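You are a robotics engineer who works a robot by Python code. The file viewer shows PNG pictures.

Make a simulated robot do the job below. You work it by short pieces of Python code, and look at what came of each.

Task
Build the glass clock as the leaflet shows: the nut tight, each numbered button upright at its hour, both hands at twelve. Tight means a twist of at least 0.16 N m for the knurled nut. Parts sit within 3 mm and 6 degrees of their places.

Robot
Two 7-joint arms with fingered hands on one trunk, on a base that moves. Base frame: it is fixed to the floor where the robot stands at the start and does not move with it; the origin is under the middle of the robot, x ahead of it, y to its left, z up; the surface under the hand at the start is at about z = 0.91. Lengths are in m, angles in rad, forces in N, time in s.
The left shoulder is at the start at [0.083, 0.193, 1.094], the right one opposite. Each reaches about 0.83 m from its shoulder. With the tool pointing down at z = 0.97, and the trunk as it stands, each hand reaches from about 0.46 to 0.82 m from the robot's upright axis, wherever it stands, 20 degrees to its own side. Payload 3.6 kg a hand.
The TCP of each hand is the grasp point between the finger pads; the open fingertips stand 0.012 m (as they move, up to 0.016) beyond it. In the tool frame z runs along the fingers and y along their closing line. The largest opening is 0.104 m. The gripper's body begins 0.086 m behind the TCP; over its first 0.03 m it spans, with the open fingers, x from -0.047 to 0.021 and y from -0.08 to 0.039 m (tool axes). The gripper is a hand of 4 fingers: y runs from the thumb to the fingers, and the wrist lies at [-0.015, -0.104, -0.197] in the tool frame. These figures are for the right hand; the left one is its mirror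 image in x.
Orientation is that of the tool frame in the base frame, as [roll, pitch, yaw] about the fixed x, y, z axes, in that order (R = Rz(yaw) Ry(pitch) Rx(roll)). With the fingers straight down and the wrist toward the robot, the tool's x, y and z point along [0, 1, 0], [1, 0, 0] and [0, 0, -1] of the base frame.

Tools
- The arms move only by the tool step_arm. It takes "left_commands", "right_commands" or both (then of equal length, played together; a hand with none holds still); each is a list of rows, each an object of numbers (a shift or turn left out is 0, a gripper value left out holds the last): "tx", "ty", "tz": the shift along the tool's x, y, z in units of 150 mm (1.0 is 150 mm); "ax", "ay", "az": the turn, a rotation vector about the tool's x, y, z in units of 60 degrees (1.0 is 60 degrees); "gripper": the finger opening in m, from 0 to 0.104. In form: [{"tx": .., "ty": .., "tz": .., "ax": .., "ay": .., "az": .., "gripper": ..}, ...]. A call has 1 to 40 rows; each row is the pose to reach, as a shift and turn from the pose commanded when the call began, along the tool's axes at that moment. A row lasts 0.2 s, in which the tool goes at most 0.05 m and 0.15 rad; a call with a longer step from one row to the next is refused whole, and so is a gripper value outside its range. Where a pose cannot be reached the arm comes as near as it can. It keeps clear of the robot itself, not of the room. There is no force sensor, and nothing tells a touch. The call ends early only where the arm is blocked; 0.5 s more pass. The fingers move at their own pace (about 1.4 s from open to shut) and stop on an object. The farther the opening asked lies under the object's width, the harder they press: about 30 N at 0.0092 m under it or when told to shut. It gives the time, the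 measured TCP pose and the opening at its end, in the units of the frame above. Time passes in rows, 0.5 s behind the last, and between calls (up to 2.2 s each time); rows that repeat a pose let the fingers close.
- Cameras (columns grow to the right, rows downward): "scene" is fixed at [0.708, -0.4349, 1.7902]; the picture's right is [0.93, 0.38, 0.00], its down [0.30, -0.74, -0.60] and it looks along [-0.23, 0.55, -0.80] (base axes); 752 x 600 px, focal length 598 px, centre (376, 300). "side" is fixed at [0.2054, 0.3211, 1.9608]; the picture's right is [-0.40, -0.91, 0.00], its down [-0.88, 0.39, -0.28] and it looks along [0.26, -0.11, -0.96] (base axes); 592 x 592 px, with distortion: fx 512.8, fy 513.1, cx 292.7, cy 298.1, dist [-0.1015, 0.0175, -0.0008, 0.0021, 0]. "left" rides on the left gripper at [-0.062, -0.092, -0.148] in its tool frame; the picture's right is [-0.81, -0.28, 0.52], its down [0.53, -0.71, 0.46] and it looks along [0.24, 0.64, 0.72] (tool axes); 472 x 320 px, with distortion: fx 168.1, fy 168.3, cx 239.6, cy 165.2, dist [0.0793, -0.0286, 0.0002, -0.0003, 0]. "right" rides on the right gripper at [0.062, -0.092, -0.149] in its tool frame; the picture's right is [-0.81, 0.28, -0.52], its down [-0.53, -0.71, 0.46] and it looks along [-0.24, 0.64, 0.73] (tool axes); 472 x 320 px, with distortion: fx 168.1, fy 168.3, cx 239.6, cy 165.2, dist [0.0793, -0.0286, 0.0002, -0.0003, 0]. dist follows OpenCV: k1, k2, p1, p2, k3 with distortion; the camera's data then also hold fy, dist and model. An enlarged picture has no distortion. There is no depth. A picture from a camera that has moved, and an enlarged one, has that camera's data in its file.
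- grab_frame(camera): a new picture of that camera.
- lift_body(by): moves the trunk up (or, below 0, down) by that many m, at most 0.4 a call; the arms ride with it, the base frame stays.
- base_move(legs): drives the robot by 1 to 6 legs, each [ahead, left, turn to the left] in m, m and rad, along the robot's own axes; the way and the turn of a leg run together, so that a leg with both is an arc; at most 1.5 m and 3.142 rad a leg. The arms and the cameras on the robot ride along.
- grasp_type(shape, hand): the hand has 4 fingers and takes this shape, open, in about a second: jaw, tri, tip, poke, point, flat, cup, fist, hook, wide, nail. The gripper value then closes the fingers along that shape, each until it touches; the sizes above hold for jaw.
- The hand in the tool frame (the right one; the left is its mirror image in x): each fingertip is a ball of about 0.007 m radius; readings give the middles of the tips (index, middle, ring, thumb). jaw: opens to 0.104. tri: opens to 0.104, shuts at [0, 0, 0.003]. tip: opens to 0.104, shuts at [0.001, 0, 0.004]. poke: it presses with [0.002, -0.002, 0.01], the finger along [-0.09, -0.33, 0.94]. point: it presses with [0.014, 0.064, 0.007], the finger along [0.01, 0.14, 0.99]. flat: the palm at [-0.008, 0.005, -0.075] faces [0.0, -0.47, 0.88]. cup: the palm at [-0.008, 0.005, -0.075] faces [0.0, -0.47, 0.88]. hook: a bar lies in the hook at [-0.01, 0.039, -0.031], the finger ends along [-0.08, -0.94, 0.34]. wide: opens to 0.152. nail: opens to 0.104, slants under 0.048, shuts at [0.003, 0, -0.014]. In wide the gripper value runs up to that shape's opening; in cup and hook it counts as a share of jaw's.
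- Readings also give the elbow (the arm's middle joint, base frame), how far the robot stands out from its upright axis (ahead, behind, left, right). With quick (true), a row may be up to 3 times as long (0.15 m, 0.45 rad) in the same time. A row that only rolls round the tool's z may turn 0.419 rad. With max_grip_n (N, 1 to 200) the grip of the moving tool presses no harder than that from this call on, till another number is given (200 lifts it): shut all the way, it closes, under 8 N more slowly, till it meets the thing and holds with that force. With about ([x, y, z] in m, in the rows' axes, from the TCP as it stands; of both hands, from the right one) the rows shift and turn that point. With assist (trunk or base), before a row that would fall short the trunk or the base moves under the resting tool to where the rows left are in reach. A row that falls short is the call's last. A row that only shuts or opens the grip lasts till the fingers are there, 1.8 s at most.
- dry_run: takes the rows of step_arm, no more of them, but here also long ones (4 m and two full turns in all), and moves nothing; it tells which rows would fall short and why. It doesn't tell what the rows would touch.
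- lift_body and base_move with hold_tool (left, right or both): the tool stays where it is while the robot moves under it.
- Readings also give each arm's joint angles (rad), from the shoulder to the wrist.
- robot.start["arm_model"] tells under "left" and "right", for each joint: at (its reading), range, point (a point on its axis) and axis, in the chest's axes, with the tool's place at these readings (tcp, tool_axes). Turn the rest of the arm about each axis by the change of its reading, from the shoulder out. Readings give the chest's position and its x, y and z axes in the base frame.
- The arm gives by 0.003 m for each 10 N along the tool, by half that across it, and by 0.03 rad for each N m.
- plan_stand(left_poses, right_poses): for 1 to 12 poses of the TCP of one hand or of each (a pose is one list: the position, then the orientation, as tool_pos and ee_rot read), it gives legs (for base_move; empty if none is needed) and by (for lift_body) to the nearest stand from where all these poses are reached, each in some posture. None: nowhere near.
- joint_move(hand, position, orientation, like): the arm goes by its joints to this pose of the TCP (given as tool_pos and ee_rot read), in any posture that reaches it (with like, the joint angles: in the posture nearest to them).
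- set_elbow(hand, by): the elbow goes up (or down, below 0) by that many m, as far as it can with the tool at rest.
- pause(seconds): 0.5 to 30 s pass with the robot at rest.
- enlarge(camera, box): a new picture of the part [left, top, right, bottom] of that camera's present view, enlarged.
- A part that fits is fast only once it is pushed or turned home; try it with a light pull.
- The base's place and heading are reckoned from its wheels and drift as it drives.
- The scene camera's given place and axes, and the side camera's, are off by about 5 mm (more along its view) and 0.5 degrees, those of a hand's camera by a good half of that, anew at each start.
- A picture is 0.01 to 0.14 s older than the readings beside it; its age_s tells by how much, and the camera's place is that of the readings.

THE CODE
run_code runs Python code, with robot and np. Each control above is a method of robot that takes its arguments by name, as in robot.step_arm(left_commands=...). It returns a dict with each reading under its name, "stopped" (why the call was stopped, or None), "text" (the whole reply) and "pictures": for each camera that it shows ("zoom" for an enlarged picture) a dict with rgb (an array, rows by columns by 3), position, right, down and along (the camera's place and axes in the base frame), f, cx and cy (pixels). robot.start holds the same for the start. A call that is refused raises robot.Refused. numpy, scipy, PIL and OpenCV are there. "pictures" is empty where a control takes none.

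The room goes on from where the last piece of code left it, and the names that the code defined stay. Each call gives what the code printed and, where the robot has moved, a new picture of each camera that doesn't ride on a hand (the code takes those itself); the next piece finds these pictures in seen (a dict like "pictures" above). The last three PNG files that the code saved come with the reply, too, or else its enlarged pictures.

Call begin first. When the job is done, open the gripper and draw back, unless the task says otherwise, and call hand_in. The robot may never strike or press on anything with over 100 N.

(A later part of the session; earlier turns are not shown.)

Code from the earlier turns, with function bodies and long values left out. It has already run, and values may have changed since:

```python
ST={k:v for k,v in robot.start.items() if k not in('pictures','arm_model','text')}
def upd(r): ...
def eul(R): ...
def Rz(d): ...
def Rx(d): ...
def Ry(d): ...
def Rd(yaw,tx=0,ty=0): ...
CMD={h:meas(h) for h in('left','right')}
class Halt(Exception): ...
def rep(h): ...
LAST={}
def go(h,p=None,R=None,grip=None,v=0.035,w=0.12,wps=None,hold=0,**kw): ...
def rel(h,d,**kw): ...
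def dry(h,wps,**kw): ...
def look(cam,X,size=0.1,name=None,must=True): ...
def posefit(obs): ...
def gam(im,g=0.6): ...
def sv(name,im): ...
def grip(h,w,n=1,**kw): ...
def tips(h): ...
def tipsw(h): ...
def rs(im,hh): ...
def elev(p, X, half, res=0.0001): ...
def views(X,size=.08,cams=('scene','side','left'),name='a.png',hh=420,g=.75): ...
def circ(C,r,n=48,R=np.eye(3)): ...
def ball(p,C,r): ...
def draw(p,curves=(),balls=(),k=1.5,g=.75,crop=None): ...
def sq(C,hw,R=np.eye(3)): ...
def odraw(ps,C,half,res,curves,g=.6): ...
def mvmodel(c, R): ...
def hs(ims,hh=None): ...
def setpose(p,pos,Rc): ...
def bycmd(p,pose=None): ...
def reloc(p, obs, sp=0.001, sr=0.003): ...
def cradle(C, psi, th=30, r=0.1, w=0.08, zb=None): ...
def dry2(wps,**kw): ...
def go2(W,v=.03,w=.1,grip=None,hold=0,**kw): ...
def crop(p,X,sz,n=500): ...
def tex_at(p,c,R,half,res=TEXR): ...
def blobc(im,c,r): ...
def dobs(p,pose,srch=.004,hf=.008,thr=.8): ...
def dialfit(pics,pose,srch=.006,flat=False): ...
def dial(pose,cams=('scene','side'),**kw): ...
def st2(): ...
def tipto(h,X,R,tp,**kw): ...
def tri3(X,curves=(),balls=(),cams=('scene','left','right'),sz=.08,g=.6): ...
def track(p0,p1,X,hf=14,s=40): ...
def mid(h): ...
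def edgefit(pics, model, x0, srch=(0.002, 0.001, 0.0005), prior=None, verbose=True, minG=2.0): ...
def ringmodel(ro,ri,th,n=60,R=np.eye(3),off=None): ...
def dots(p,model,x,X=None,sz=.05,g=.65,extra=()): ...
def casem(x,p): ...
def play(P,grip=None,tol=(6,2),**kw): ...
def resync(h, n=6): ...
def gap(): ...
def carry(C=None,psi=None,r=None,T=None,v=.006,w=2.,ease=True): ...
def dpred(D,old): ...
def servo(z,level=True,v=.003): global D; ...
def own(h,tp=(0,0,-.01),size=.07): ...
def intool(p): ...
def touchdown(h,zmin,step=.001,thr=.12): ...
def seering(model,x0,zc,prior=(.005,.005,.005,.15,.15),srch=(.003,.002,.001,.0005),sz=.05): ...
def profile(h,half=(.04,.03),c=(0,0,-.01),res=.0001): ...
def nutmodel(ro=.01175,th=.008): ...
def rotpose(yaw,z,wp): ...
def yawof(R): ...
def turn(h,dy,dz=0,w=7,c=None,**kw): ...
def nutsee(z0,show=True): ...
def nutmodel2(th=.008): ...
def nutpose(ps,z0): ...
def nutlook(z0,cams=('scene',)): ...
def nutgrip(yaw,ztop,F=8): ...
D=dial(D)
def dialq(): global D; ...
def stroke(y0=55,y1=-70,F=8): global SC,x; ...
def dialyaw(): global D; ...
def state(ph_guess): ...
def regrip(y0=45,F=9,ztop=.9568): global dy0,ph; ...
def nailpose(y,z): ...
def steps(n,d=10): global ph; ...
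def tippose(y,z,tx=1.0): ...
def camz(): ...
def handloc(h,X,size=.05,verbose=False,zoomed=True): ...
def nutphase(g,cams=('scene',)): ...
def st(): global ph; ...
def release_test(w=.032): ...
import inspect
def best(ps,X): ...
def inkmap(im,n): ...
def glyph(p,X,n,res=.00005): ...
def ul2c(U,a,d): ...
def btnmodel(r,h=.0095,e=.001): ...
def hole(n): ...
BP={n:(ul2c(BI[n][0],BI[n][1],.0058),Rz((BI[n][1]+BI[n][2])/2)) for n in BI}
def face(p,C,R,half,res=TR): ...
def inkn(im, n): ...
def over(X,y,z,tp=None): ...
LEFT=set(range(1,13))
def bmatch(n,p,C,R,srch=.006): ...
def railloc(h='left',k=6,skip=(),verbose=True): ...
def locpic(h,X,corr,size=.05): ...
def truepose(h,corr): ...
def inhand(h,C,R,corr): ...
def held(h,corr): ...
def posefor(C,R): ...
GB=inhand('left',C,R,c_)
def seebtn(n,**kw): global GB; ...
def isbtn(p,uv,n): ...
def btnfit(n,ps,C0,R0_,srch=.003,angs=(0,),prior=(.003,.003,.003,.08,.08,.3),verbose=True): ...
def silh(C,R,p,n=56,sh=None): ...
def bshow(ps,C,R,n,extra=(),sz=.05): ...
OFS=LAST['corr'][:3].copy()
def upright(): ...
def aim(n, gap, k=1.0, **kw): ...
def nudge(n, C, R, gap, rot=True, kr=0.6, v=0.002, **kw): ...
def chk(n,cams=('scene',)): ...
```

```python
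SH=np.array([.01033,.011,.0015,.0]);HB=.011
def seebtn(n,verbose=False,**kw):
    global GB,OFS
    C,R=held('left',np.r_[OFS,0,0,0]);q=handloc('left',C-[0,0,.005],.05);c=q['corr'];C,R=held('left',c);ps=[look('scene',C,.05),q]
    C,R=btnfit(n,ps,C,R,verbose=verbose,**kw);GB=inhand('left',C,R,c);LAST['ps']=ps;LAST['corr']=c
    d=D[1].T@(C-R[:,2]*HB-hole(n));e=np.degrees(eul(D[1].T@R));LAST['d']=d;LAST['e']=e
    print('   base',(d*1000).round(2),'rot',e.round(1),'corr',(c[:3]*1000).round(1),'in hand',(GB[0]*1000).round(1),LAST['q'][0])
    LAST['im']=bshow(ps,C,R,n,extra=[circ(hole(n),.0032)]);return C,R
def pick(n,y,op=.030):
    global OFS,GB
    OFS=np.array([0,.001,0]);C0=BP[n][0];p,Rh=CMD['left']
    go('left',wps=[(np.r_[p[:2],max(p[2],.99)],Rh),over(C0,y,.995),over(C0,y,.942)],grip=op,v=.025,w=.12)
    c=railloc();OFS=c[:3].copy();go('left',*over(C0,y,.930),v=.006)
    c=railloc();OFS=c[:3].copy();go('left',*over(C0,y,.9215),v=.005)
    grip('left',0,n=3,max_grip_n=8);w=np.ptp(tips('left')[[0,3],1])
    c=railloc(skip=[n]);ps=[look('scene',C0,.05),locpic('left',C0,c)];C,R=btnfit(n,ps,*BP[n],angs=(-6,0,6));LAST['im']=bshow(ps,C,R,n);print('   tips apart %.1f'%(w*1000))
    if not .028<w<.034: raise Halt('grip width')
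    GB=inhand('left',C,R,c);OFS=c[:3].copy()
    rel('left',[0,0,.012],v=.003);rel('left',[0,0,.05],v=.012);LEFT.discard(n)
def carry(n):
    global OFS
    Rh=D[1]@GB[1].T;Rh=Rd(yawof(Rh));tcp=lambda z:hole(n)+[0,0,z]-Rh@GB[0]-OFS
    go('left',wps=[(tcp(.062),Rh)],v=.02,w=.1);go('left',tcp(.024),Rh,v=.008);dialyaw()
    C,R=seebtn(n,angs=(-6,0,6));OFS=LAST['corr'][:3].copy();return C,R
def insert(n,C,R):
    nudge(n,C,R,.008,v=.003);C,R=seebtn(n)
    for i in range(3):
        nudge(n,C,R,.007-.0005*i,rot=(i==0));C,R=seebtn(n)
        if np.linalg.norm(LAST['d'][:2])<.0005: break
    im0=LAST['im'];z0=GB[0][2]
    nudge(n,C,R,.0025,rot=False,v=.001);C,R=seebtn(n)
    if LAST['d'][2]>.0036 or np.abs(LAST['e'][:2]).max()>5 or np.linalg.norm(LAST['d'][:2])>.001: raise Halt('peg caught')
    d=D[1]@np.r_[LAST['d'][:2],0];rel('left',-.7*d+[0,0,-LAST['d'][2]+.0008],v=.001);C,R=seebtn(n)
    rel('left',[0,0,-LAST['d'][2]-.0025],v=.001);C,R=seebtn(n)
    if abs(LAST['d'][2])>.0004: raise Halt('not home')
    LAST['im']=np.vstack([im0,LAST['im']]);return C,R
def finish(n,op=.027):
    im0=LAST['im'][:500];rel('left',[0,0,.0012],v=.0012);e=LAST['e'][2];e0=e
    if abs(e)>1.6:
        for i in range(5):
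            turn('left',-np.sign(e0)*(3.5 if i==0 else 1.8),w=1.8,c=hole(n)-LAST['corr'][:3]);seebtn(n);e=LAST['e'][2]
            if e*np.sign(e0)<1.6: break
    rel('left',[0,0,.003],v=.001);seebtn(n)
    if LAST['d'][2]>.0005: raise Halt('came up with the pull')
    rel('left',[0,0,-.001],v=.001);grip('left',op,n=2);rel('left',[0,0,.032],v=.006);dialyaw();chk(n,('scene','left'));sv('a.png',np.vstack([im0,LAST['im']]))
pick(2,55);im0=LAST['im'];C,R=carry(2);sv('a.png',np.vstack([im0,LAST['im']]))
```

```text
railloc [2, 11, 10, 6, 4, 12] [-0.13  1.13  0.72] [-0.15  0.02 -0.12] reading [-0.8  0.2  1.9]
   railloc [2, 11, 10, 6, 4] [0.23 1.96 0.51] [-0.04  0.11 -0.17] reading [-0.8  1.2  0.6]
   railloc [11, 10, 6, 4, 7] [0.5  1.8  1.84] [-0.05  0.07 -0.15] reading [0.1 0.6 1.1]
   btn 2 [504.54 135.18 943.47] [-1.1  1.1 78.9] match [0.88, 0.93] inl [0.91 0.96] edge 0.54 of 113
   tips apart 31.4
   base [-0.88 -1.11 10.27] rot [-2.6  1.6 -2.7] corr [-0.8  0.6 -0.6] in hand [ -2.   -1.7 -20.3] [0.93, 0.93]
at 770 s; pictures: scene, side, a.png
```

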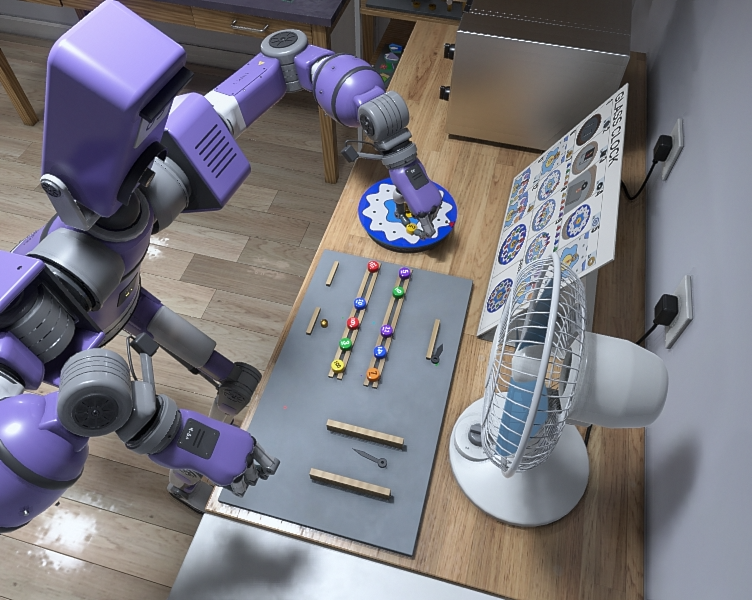

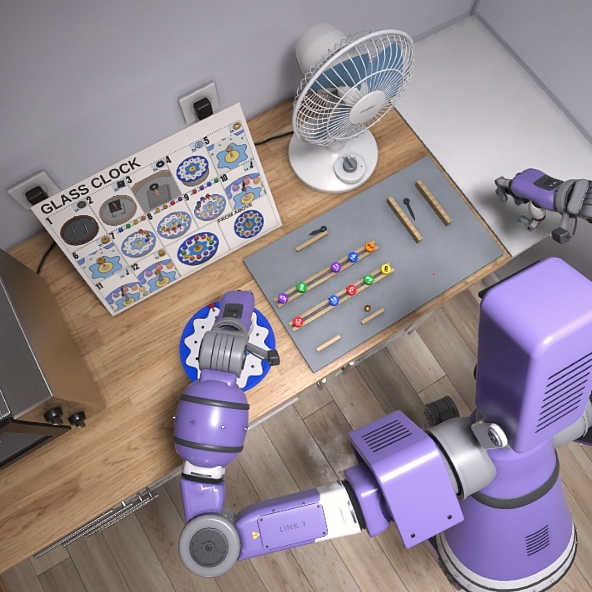

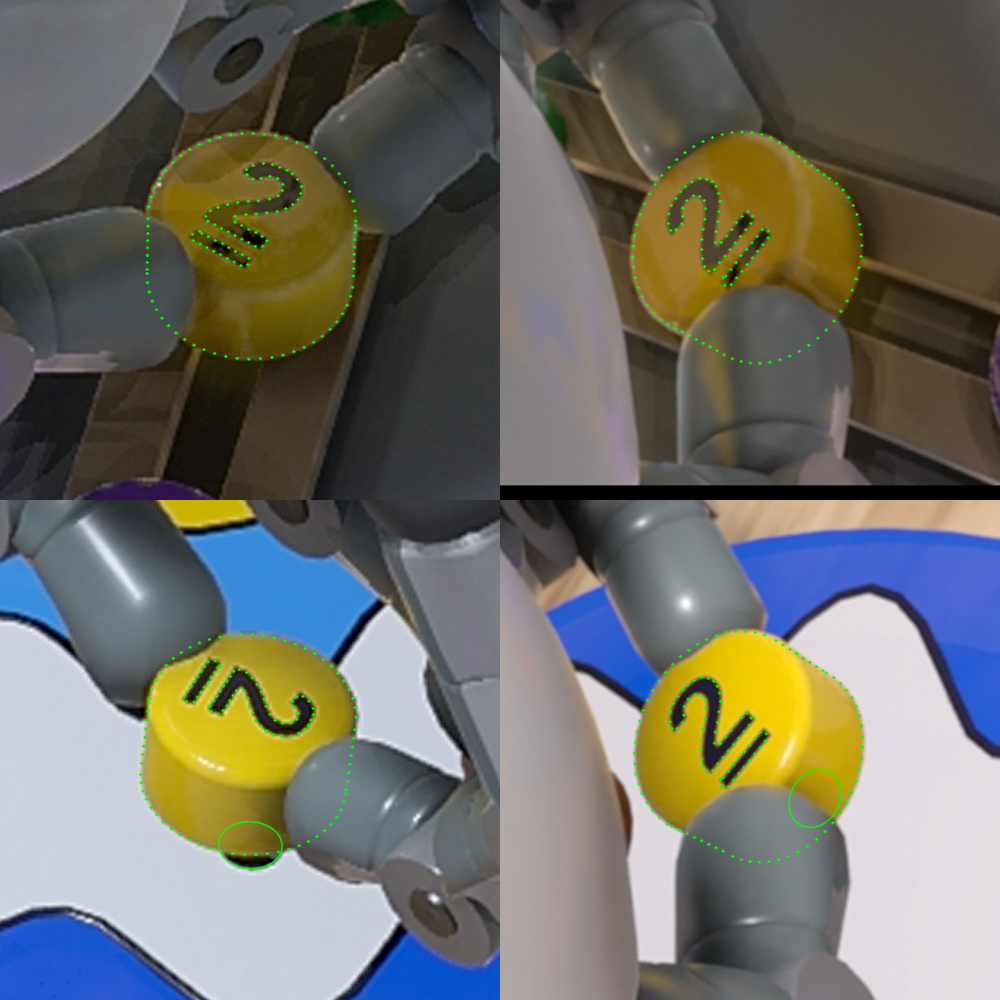

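```python
C,R=insert(2,C,R);finish(2)
```

```text
base [0.25 0.11 8.27] rot [-2.9  0.4 -2.2] corr [-0.5  0.9 -0.4] in hand [ -2.   -1.8 -20.4] [0.95, 0.95]
   base [-0.19 -0.63  6.68] rot [-0.8  0.4  0.8] corr [-0.5  0.3 -0.9] in hand [ -2.3  -2.  -20.6] [0.92, 0.93]
   base [0.04 0.62 6.97] rot [0.3 1.  4.6] corr [-0.   1.2 -0.5] in hand [ -2.8  -2.1 -20.7] [0.87, 0.88]
   base [ 0.59 -0.29  6.19] rot [-4.4  0.3  2.9] corr [ 0.4  0.9 -0.5] in hand [ -2.1  -2.4 -20.8] [0.93, 0.94]
   base [-0.28  0.27  2.68] rot [-1.   0.5  4.4] corr [-0.  1. -0.] in hand [ -2.6  -2.  -20.6] [0.9, 0.91]
   base [-0.25  0.19  0.18] rot [-1.5  0.5  4.3] corr [-0.2  1.1 -0.7] in hand [ -2.5  -2.1 -20.7] [0.93, 0.93]
   base [-0.   -0.17 -0.14] rot [-1.9  0.3  4.4] corr [0.1 0.8 1.5] in hand [ -2.5  -2.1 -20.8] [0.92, 0.93]
   base [-0.03 -0.11 -0.11] rot [-1.5  0.3  3.8] corr [0.1 1.  0.3] in hand [ -2.8  -2.1 -20.8] [0.89, 0.91]
   base [-0.03 -0.15 -0.16] rot [-1.9  0.3  1.7] corr [0.1 1.  0.2] in hand [ -2.8  -2.1 -20.9] [0.94, 0.94]
   base [-0.03 -0.18 -0.16] rot [-2.   0.2 -1. ] corr [0.1 0.8 0.1] in hand [ -2.5  -2.2 -21. ] [0.94, 0.94]
   base [-0.15 -0.04 -0.05] rot [-1.2  0.6 -1.8] corr [-0.   0.7 -2.3] in hand [ -2.4  -2.2 -20.5] [0.94, 0.93]
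   seated 2 [ 0.04  0.19 10.85] [-0.4 -0.  -1.5] [0.96, 0.96]
at 781 s; pictures: scene, side, a.png
```

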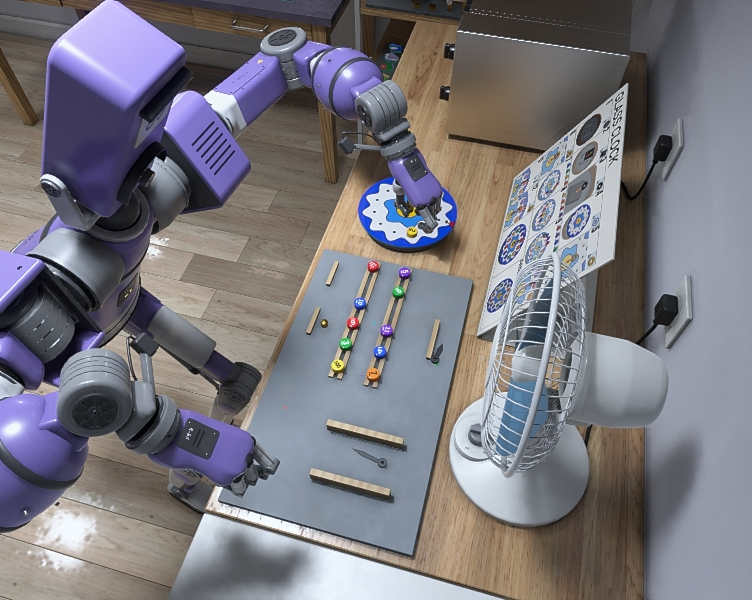

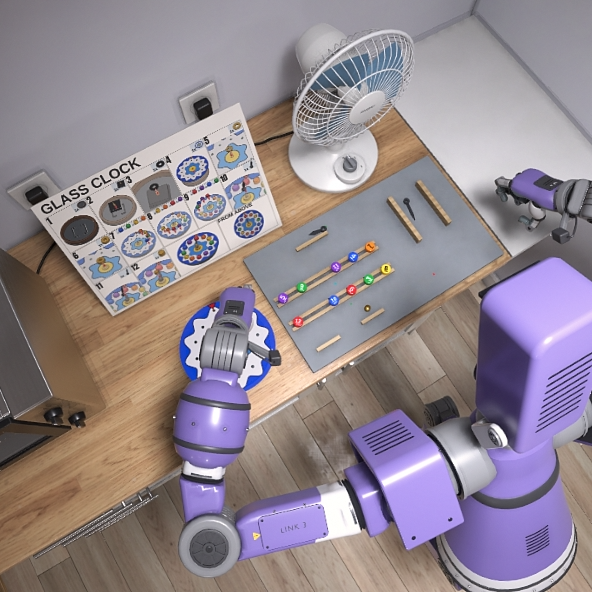

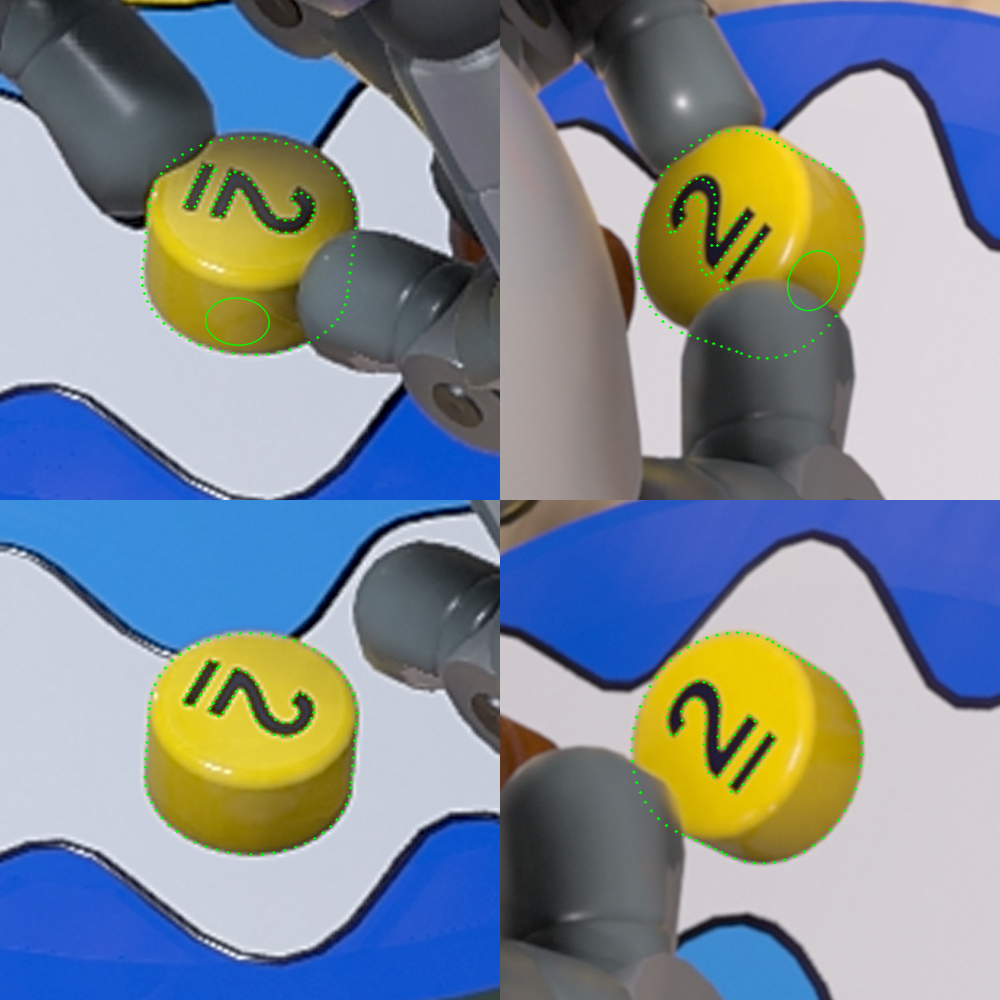

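```python
class _S: pass
def irls(f,x,steps,it=14,c=1.):
    x=np.array(x,float);steps=np.array(steps,float);cost=lambda r:np.log1p((r/c)**2).sum();r=f(x)
    for i in range(it):
        J=np.stack([(f(x+e)-f(x-e))/2 for e in np.diag(steps)],1);w=1/(1+(r/c)**2);d=-np.linalg.solve(J.T@(J*w[:,None])+1e-6*np.eye(len(x)),J.T@(w*r))*steps
        cand=[(cost(f(x+k*d)),k) for k in(.5,1,2,4)];cb,k=min(cand)
        if cb>=cost(r): break
        x=x+k*d;r=f(x)
        if np.abs(k*d/steps).max()<.05: break
    s=_S();s.x=x;s.fun=r;return s
src=inspect.getsource(btnfit).replace("s=least_squares(f,x,loss='cauchy',x_scale=[.001]*3+[.1]*3,max_nfev=25);x=s.x","s=irls(f,x,[.00005]*3+[.005]*3,c=2. if bl>.0002 else 1.2);x=s.x").replace("((.00025,.0012),(.00015,.0006),(.00012,.0004))","((.0003,.0012),(.0002,.0008),(.00015,.0005),(.00012,.0004))")
SRC={'btnfit':src};exec(src)
ps=[look('scene',hole(2)+[0,0,.011],.05),handloc('left',hole(2)+[0,0,.011],.05)]
for dR in(np.eye(3),Rz(5)@Rx(4),Rz(-5)@Ry(4)): btnfit(2,ps,hole(2)+[0.001,0,.011],dR@D[1])
pick(3,-5);im0=LAST['im'];C,R=carry(3);sv('a.png',np.vstack([im0,LAST['im']]))
```

```text
btn 2 [473.84 311.23 958.35] [-0.5  0.1 -3.4] match [0.96, 0.96] inl [1. 1.] edge 0.89 of 134
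   btn 2 [473.84 311.23 958.35] [-0.5  0.  -3.4] match [0.82, 0.87] inl [1. 1.] edge 0.87 of 134
   btn 2 [473.84 311.23 958.35] [-0.5  0.  -3.4] match [0.81, 0.85] inl [1. 1.] edge 0.88 of 135
   railloc [3, 8, 7, 10, 12] [0.32 0.27 0.6 ] [ 0.07  0.07 -0.21] reading [0.2 1.1 1. ]
   railloc [3, 8, 7, 10, 12] [0.34 0.28 0.82] [ 0.02  0.07 -0.27] reading [-1.6  1.5  1.6]
   railloc [8, 7, 10, 12] [0.38 0.39 1.38] [ 0.01  0.05 -0.27] reading [-0.8  1.9  2.4]
   btn 3 [456.2   40.81 943.13] [-0.4  0.6 35.4] match [0.75, 0.89] inl [0.94 1.  ] edge 0.56 of 59
   tips apart 33.1
   base [-0.37  0.04 10.55] rot [ 0.5  0.6 -0. ] corr [-0.1  0.1 -1. ] in hand [ -2.7  -1.6 -21. ] [0.97, 0.97]
at 794 s; pictures: scene, side, a.png
```

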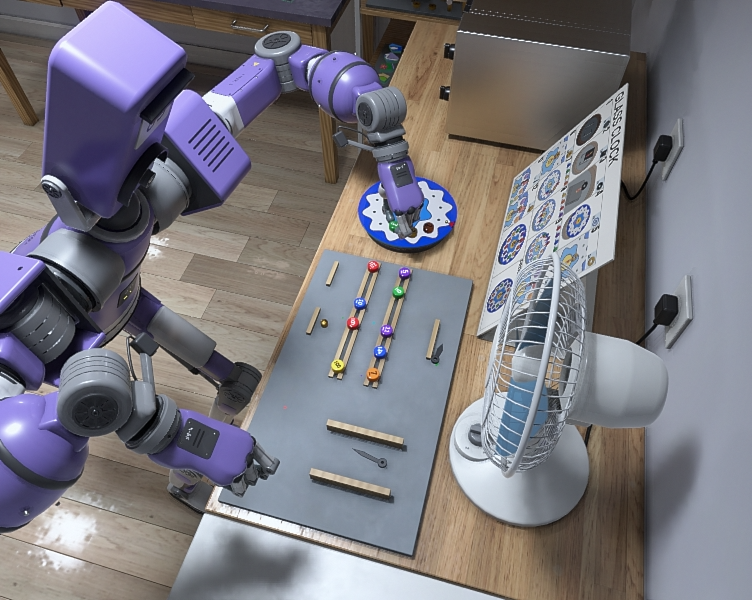

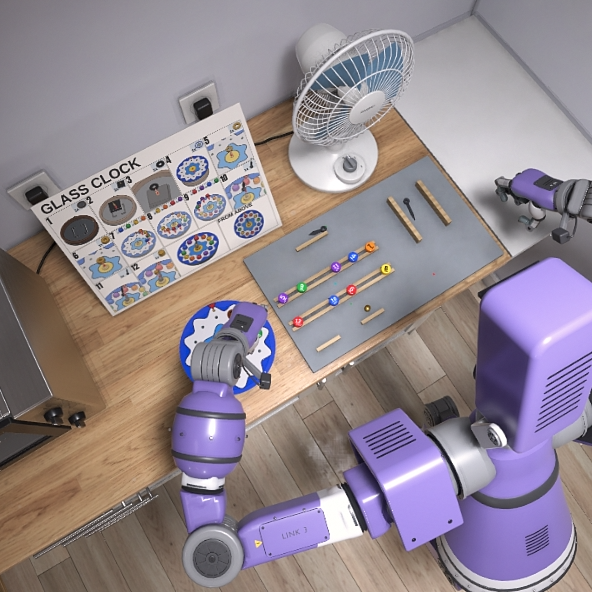

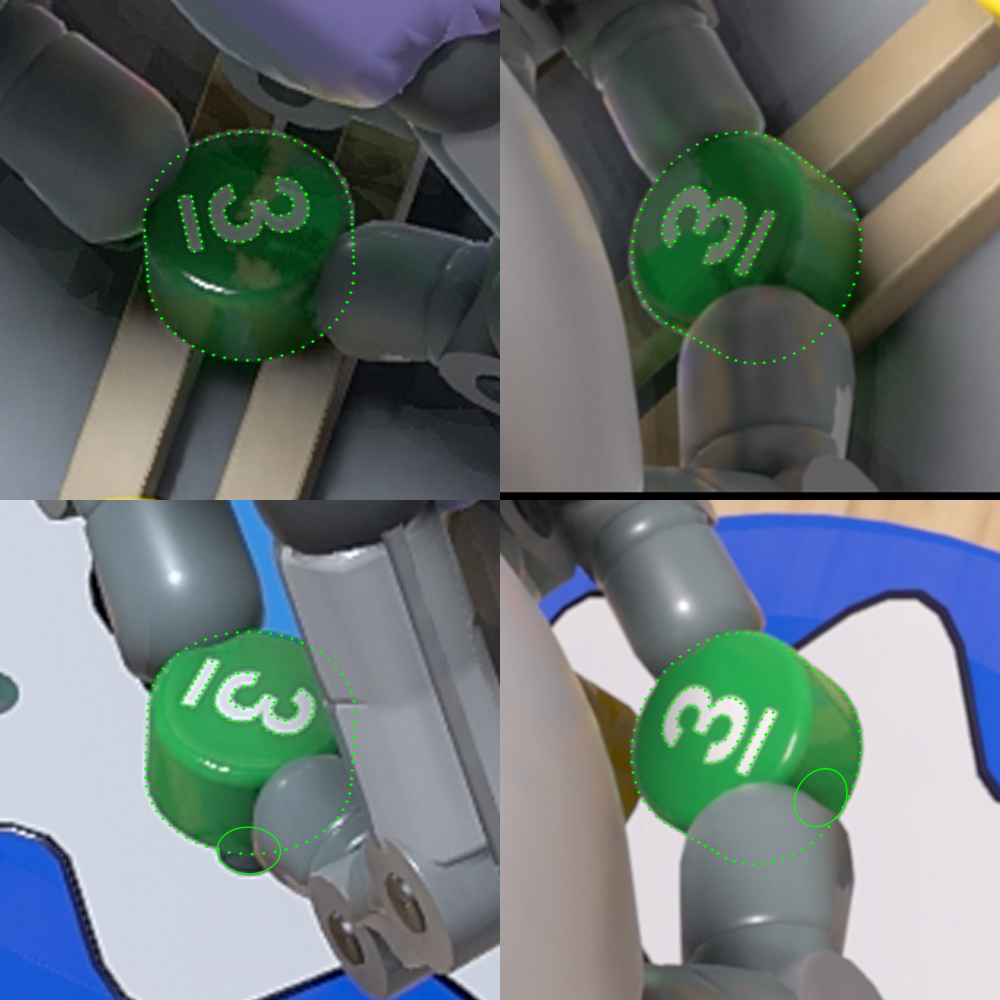

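```python
C,R=insert(3,C,R);finish(3)
```

```text
base [-0.09 -0.11  8.26] rot [0.3 0.2 0.3] corr [-0.3  0.1 -0.6] in hand [ -2.7  -1.4 -20.8] [0.96, 0.97]
   base [-0.6   0.5   7.15] rot [ 0.3  0.2 -0.2] corr [-0.8  0.7 -0.3] in hand [ -2.7  -1.4 -20.7] [0.96, 0.96]
   base [0.51 0.01 6.25] rot [-0.   0.2 -0.2] corr [-0.3  0.7 -0.6] in hand [ -2.8  -1.4 -20.8] [0.96, 0.97]
   base [ 0.   -0.31  5.85] rot [-0.1  0.  -0.3] corr [-0.5  0.4 -0.6] in hand [ -2.6  -1.3 -20.6] [0.96, 0.95]
   base [-0.1  -0.21  2.46] rot [-0.1  0.3 -0.1] corr [-0.5  0.2 -0.8] in hand [ -2.7  -1.4 -20.8] [0.96, 0.95]
   base [-0.35 -0.15  1.14] rot [-0.9  0.6 -3. ] corr [-0.5  0.  -0.8] in hand [ -2.7  -1.7 -21.1] [0.92, 0.93]
   base [-0.06 -0.   -0.07] rot [-0.2  0.1 -3.1] corr [-0.3  0.3  1.3] in hand [ -2.8  -1.5 -21.4] [0.95, 0.95]
   base [-0.11 -0.01 -0.07] rot [-0.1  0.3 -2.4] corr [-0.4 -0.2  0.5] in hand [ -2.5  -1.7 -21. ] [0.94, 0.94]
   base [-0.09 -0.01 -0.07] rot [-0.1  0.2 -0.6] corr [-0.2 -0.1  0.5] in hand [ -2.6  -1.8 -21. ] [0.97, 0.96]
   base [-0.23  0.04  0.16] rot [0.1 0.2 0.8] corr [-0.2  0.1 -1.8] in hand [ -2.9  -1.9 -20.5] [0.97, 0.95]
   seated 3 [-0.01  0.02 10.93] [-0.1  0.1  2.6] [0.97, 0.96]
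at 805 s; pictures: scene, side, a.png
```

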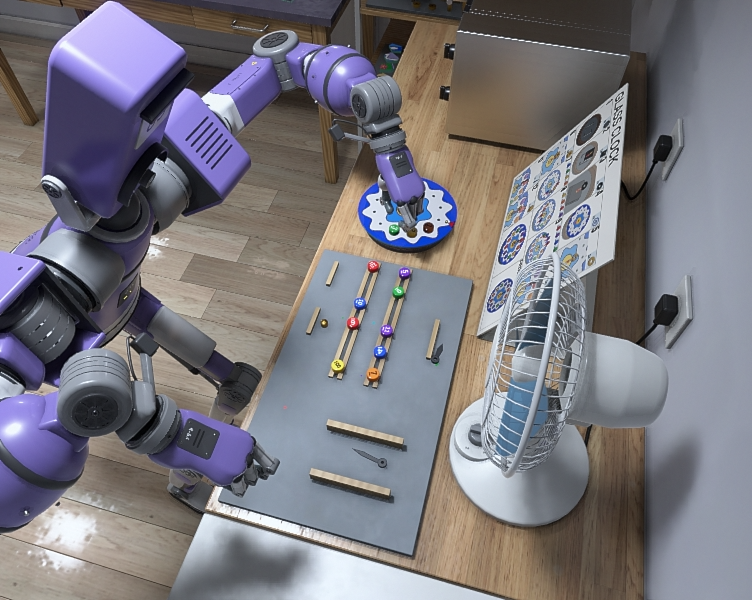

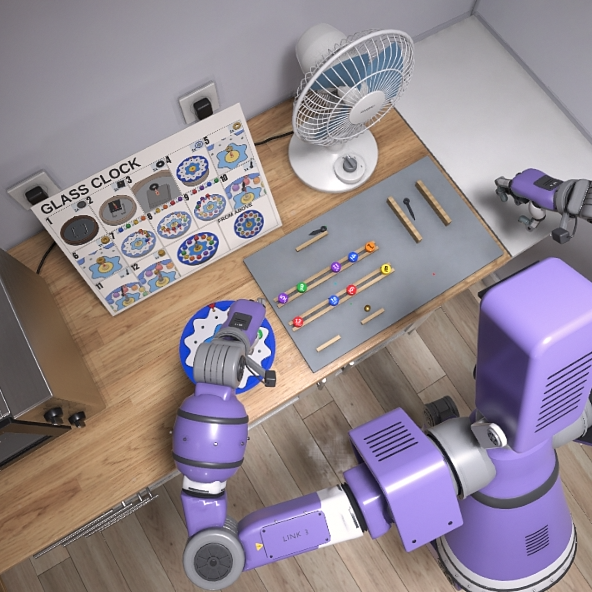

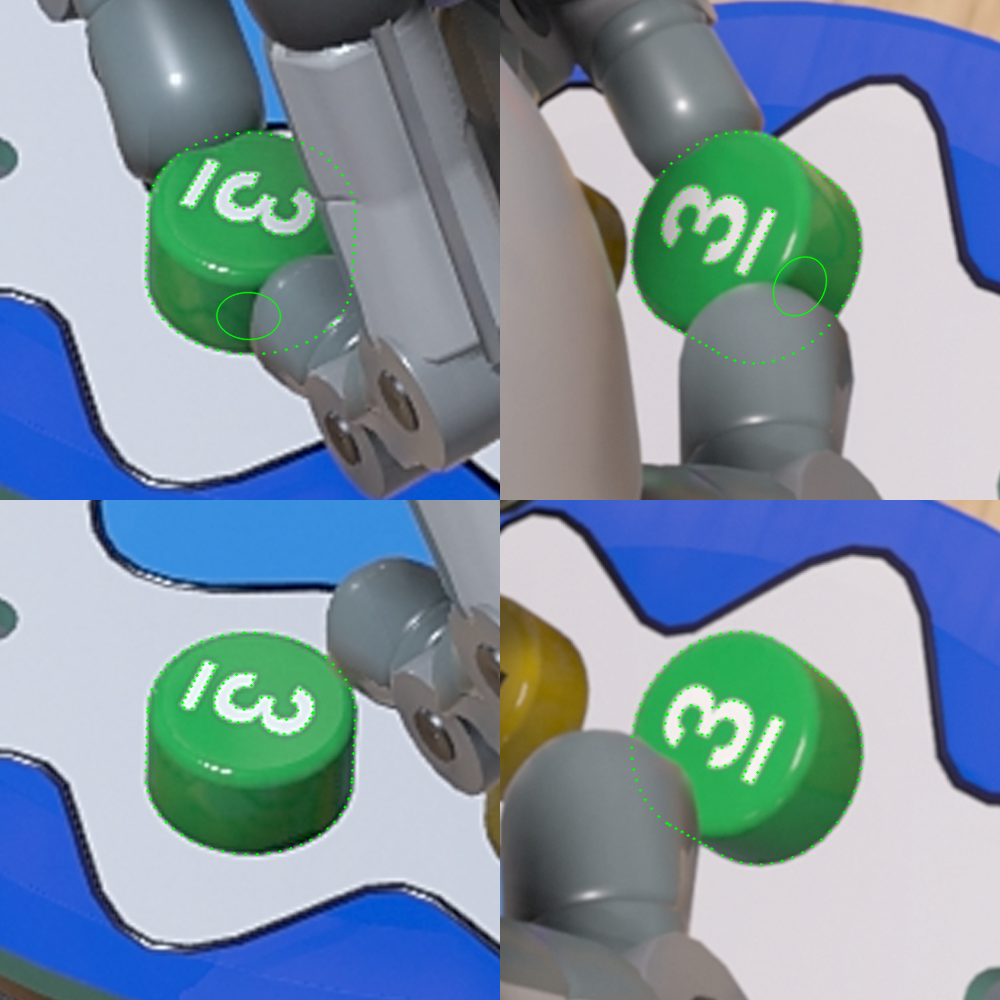

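```python
def finish(n,op=.027):
    im0=LAST['im'][:500];rel('left',[0,0,.0012],v=.0012);e=LAST['e'][2]
    if abs(e)>1.3: turn('left',-e*1.05,w=1.5,c=hole(n)-LAST['corr'][:3])
    rel('left',[0,0,.003],v=.001);seebtn(n)
    if LAST['d'][2]>.0005: raise Halt('came up with the pull')
    rel('left',[0,0,-.001],v=.001);grip('left',op,n=2);rel('left',[0,0,.032],v=.006);dialyaw();chk(n,('scene','left'));sv('a.png',np.vstack([im0,LAST['im']]))
pick(4,-30);im0=LAST['im'];C,R=carry(4);sv('a.png',np.vstack([im0,LAST['im']]))
```

```text
railloc [4, 7, 6, 8] [-0.88  0.52  0.3 ] [ 0.05  0.12 -0.26] reading [-1.4  2.   0.9]
   railloc [4, 7, 6, 8] [-0.52  0.2   0.76] [ 0.05  0.12 -0.22] reading [-1.1 -0.   0.9]
   railloc [7, 6, 8] [-0.52 -0.05  0.77] [ 0.07  0.11 -0.25] reading [-1.6  0.7  0.3]
   btn 4 [517.31  47.21 943.28] [ -1.5   0.8 -67.3] match [0.83, 0.91] inl [0.83 0.83] edge 0.64 of 97
   tips apart 30.8
   base [ 0.83  0.53 11.6 ] rot [-2.4  0.6  0.7] corr [ 0.8  1.6 -1.4] in hand [ -3.9   0.1 -22.5] [0.71, 0.76]
at 820 s; pictures: scene, side, a.png
```

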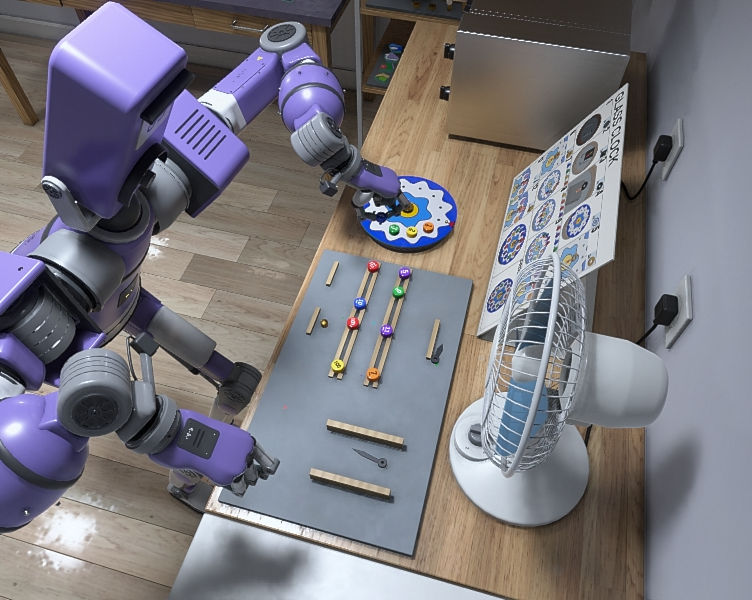

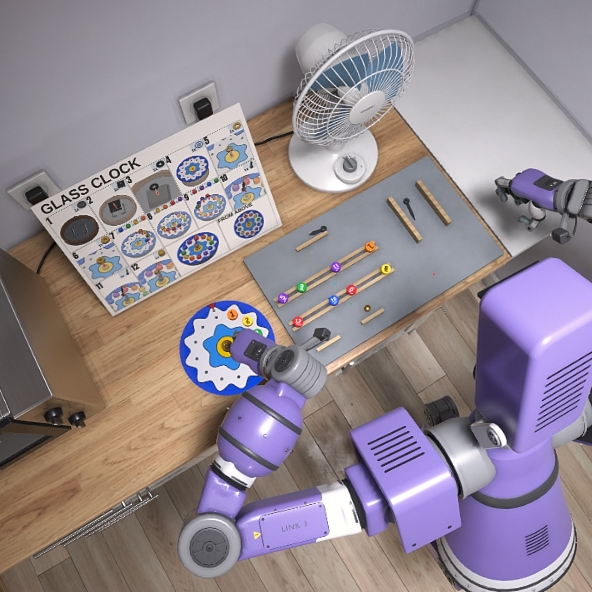

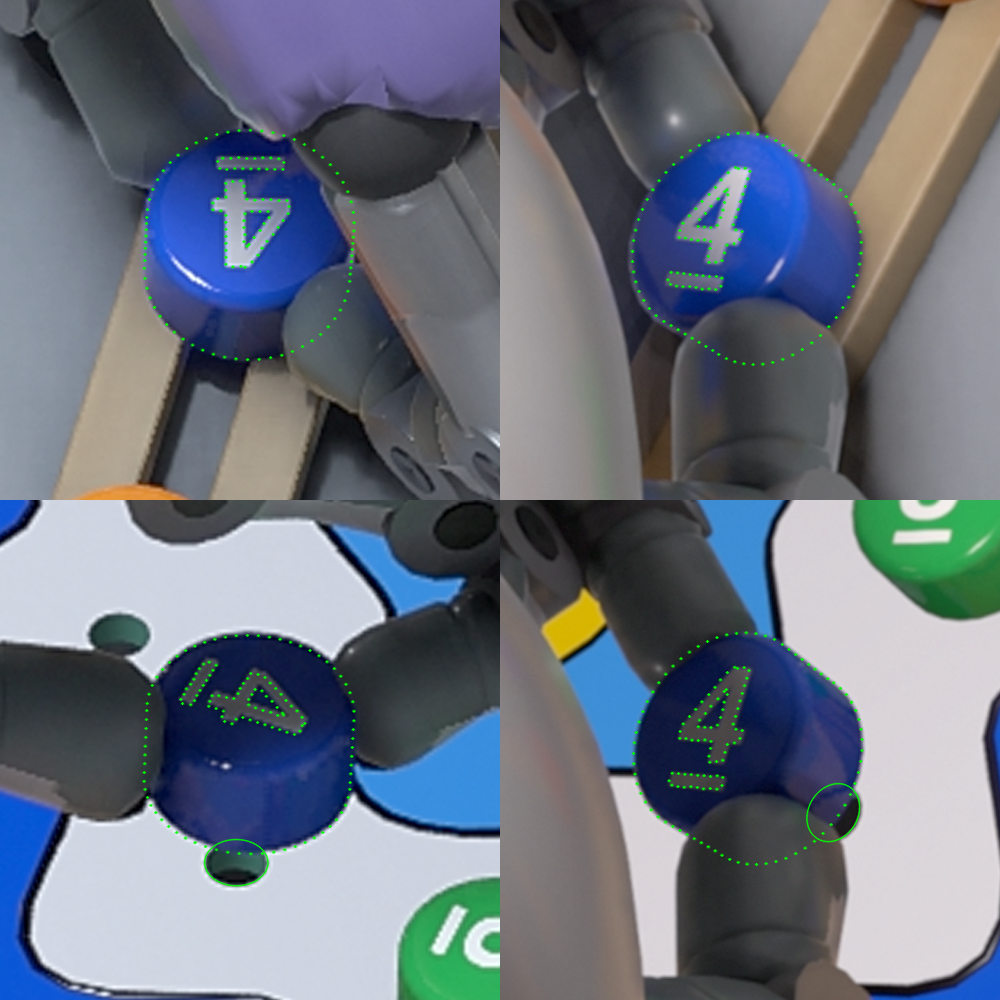

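```python
C,R=insert(4,C,R);finish(4)
```

```text
base [-0.15  0.62  8.33] rot [-0.8  0.3  0.1] corr [ 0.6  2.  -0.9] in hand [ -3.9   0.2 -22.4] [0.72, 0.71]
   base [1.3  0.15 7.05] rot [-0.2  0.1 -0. ] corr [ 1.8  2.1 -0.7] in hand [ -3.9   0.2 -22.3] [0.74, 0.73]
   base [1.22 0.14 7.3 ] rot [-0.2  0.2 -0.1] corr [ 3.1  2.2 -0.1] in hand [ -3.9   0.1 -22.5] [0.72, 0.74]
NOTE ['left hand out of reach, approached as far as the arm can: row 1 (row 1: joint 4 at its end (1 is at the shoulder); short by 0.004 m and 0.0 rad)']
   base [1.2  0.16 7.34] rot [-0.2  0.2 -0.1] corr [4.3 2.4 1.3] in hand [ -3.9   0.2 -22.4] [0.73, 0.73]
left at [0.4052 0.318  0.9418] err mm [4.  3.  4.3] deg [-0.42  0.52  0.05] w 0.0174 q [-0.17  1.7   0.88  2.51  1.08 -1.62  1.61] chest z 1.1089
Traceback (most recent call last):
  File "code130", line 31, in insert
    nudge(n,C,R,.0025,rot=False,v=.001);C,R=seebtn(n)
    ~~~~~^^^^^^^^^^^^^^^^^^^^^^^^^^^^^^
  File "code124", line 4, in nudge
    return go('left',T+dR@(p-B),dR@Rh,v=v,**kw)
  File "code10", line 45, in go
    return play({h:P},grip,**kw)
  File "code55", line 19, in play
    raise Halt(str(r['stopped'])+str(off))
Halt: None['left']
at 823 s; pictures: scene, side, 2305_zoom.png, 2306_zoom.png, 2307_zoom.png
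```

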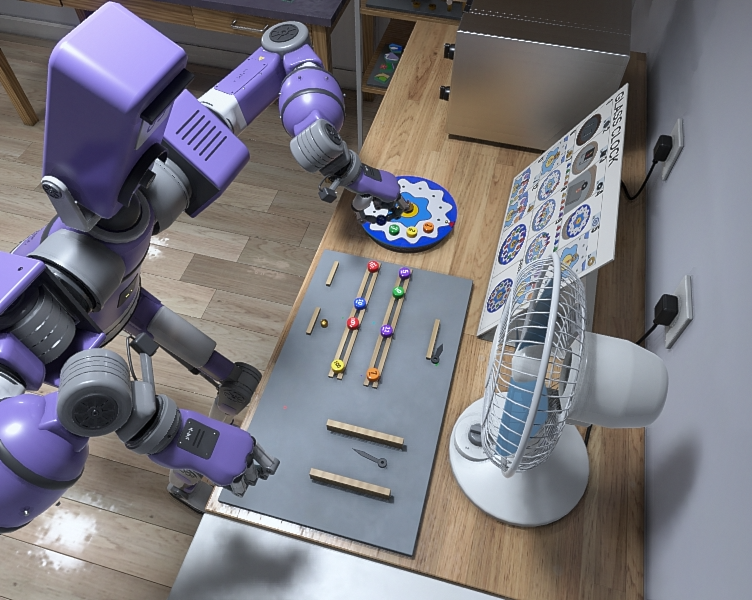

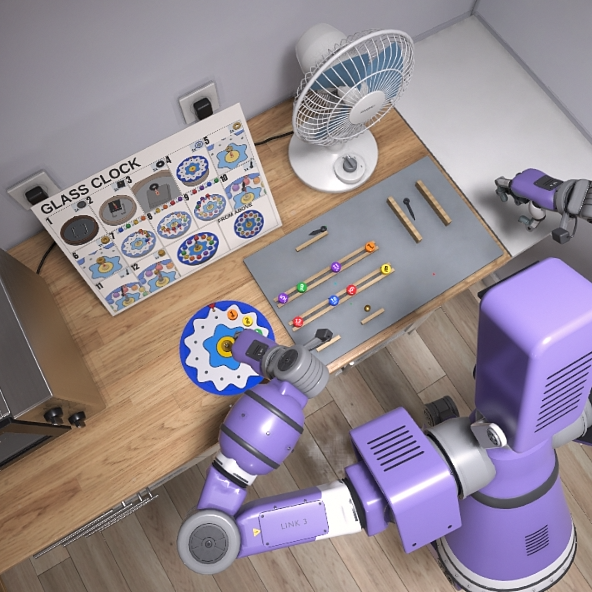

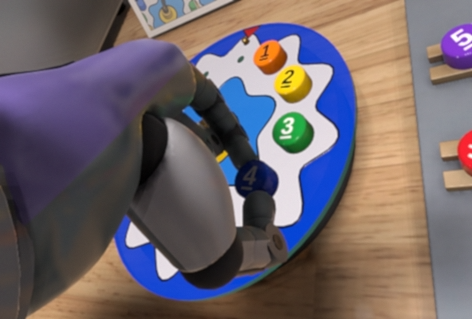

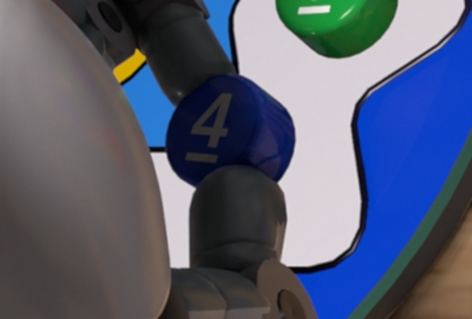

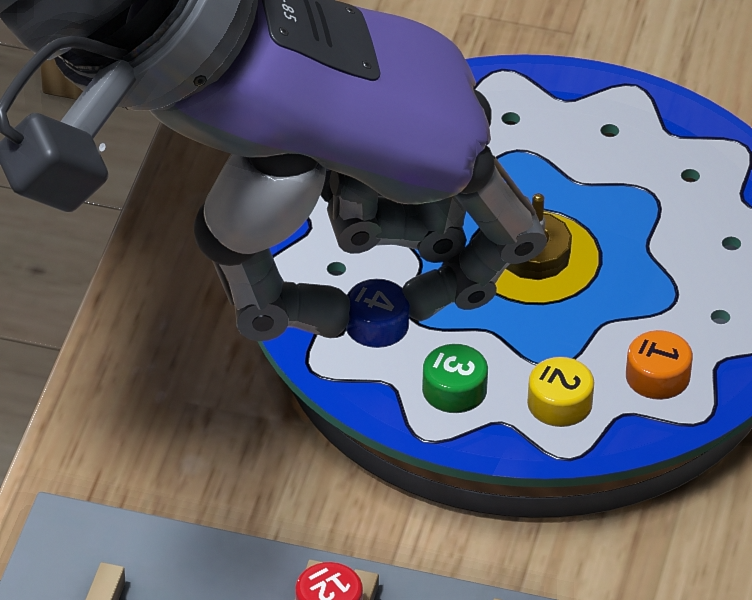

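```python
print(ST['chest position'],robot.start['chest position'],ST['trunk travel left (down, up)'],robot.start['trunk travel left (down, up)']);print(ST['chest axes'],robot.start['chest axes'],ST['stands out']);print(robot.start['arm_model']['left']['range'])
p,Rh=CMD['left'];go('left',p+[.008,.004,.045],Rh,v=.01,tol=(9,2));rep('left');print(ST['chest position'])
```

```text
[0.0657, -0.0001, 1.1089] [0.0653, -0.0003, 1.1046] [-0.33, 0.206] [-0.325, 0.211]
[[0.8408, 0.0, -0.5413], [0.0, 1.0, 0.0001], [0.5413, -0.0001, 0.8408]] [[0.8388, 0.0, -0.5444], [0.0, 1.0, 0.0], [0.5444, 0.0, 0.8388]] [0.506, 0.279, 0.566, 0.559]
[[-1.15192, 2.96706], [-0.40143, 2.56563], [-2.56563, 2.56563], [0.03491, 2.51327], [-2.86234, 2.86234], [-2.00713, 2.00713], [-3.00197, 3.00197]]
left at [0.413 0.321 0.984] err mm [3.8 2.  1.5] deg [-0.22  0.31  0.05] w 0.0171 q [-0.07  1.74  0.94  2.45  1.21 -1.67  1.53] chest z 1.1088
[0.0658, -0.0, 1.1088]
at 825 s; pictures: scene, side
```

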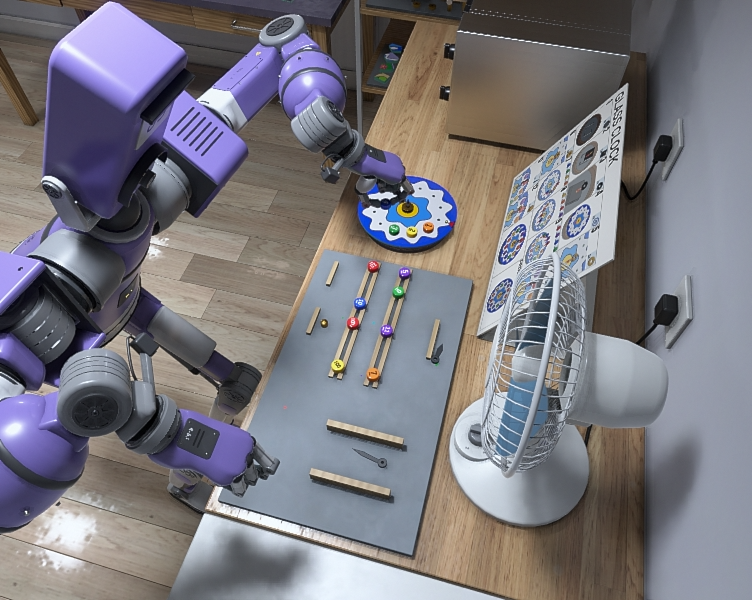

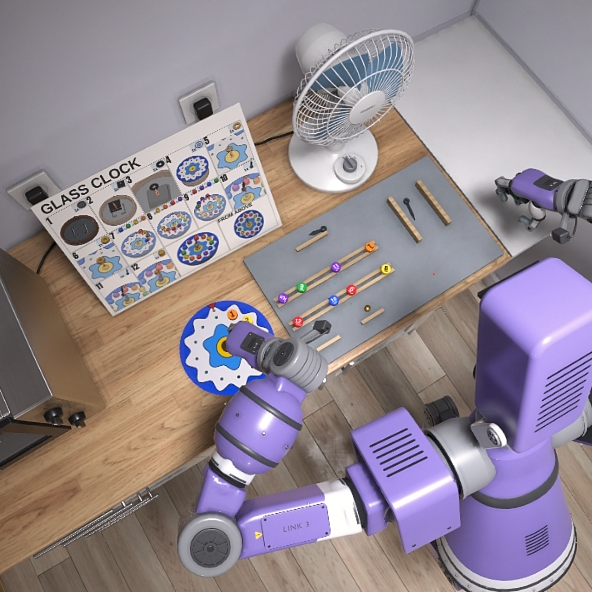

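```python
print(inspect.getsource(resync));resync('left');resync('right')
r=upd(robot.lift_body(by=.07,hold_tool='both'));print(r['stopped'],ST['chest position'],ST['chest axes'][0]);rep('left');rep('right')
for n,y in((4,35),(5,10),(6,30),(7,-5)):
    print(n,dry('left',[(hole(n)+[0,0,.05],Rd(y)),(np.r_[hole(n)[:2]-[.012,.005],.933],Rd(y))])[:160])
```

```text
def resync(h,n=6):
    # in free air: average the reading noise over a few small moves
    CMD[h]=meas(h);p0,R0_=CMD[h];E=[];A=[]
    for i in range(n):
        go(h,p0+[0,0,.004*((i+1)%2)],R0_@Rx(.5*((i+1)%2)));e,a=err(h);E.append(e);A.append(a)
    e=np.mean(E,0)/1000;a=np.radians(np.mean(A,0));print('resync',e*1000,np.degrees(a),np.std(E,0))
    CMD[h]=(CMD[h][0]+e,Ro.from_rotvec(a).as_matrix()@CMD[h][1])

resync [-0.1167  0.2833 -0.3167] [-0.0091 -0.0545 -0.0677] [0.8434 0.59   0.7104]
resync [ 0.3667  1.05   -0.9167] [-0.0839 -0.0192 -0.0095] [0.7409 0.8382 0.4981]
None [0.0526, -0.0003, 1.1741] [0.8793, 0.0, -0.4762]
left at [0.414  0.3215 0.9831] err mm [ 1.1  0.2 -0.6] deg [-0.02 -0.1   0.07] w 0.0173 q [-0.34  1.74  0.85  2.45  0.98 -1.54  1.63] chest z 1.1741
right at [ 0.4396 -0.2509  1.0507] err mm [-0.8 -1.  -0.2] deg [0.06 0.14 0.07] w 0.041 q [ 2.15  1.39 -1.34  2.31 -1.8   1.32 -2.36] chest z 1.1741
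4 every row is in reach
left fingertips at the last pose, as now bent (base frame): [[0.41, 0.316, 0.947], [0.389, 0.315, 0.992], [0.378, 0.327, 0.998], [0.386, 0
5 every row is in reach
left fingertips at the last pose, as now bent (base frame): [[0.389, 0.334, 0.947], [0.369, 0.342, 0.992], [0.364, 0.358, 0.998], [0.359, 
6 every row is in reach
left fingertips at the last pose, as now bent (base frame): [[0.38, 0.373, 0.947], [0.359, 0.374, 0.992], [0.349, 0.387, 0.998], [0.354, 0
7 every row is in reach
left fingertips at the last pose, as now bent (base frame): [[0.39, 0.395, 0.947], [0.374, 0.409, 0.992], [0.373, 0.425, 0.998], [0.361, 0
at 833 s; pictures: scene, side
```

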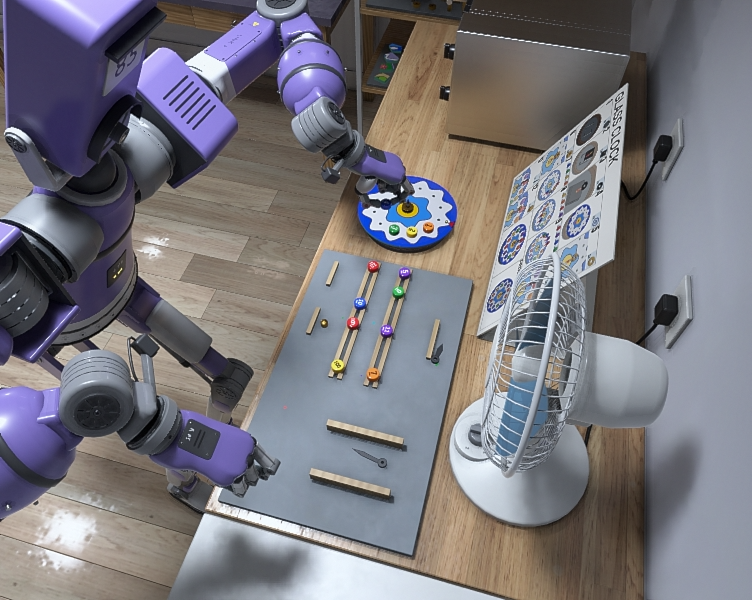

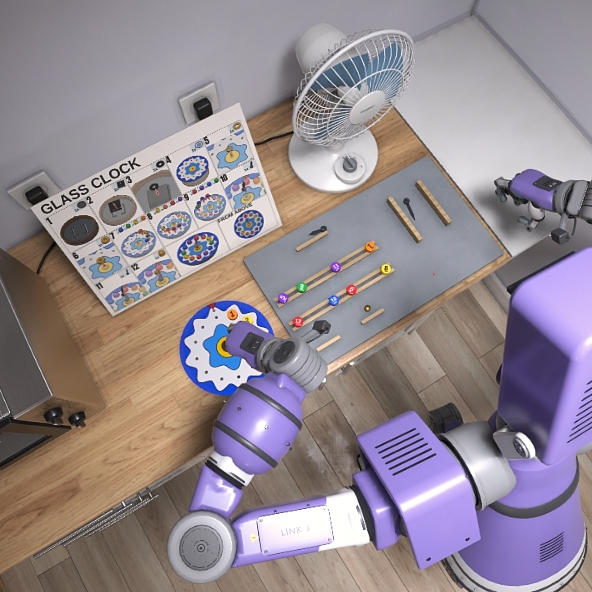

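```python
OFS=np.array([.001,.001,-.001]);C,R=carry(4);rep('left');C,R=insert(4,C,R);rep('left');finish(4)
```

```text
base [-0.04 -0.22 13.62] rot [-2.3 -0.  -0.3] corr [ 0.7  1.3 -0.3] in hand [ -4.2   0.4 -22.3] [0.71, 0.75]
left at [0.4036 0.3159 0.9509] err mm [-0.7  0.2  0.7] deg [ 0.04 -0.16 -0.04] w 0.0173 q [-0.39  1.72  0.78  2.48  0.89 -1.48  1.7 ] chest z 1.1741
   base [-0.02 -0.7   7.87] rot [-0.7  0.1  0.4] corr [ 0.8  1.  -1. ] in hand [ -4.4  -0.  -22.9] [0.71, 0.71]
   base [-0.02 -0.42  7.64] rot [-0.3 -0.2  0.2] corr [ 0.7  0.3 -0.2] in hand [ -4.3   0.1 -22.8] [0.71, 0.71]
   base [0.58 0.2  2.95] rot [-2.4 -1.  -0. ] corr [1.1 0.7 0.1] in hand [ -4.2   0.2 -22.9] [0.67, 0.71]
   base [ 0.29 -0.2   0.32] rot [-2.7 -0.5  0.1] corr [ 1.4  0.8 -0.4] in hand [ -4.4   0.  -22.9] [0.72, 0.73]
   base [ 0.13 -0.36  0.16] rot [-0.6 -0.4  0. ] corr [0.9 0.7 1.8] in hand [ -4.9   0.  -23.5] [0.75, 0.74]
left at [0.4046 0.3173 0.9363] err mm [0.6 0.  2.7] deg [-0.13 -0.01  0.07] w 0.0182 q [-0.44  1.75  0.74  2.48  0.82 -1.48  1.75] chest z 1.1741
   base [ 0.07 -0.32  0.07] rot [-0.7 -0.4 -0.1] corr [ 0.4  1.1 -1.2] in hand [ -5.4   0.2 -22.2] [0.71, 0.7]
   seated 4 [-0.07 -0.11 11.03] [-0.7 -0.5  0. ] [0.63, 0.89]
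at 844 s; pictures: scene, side, a.png
```

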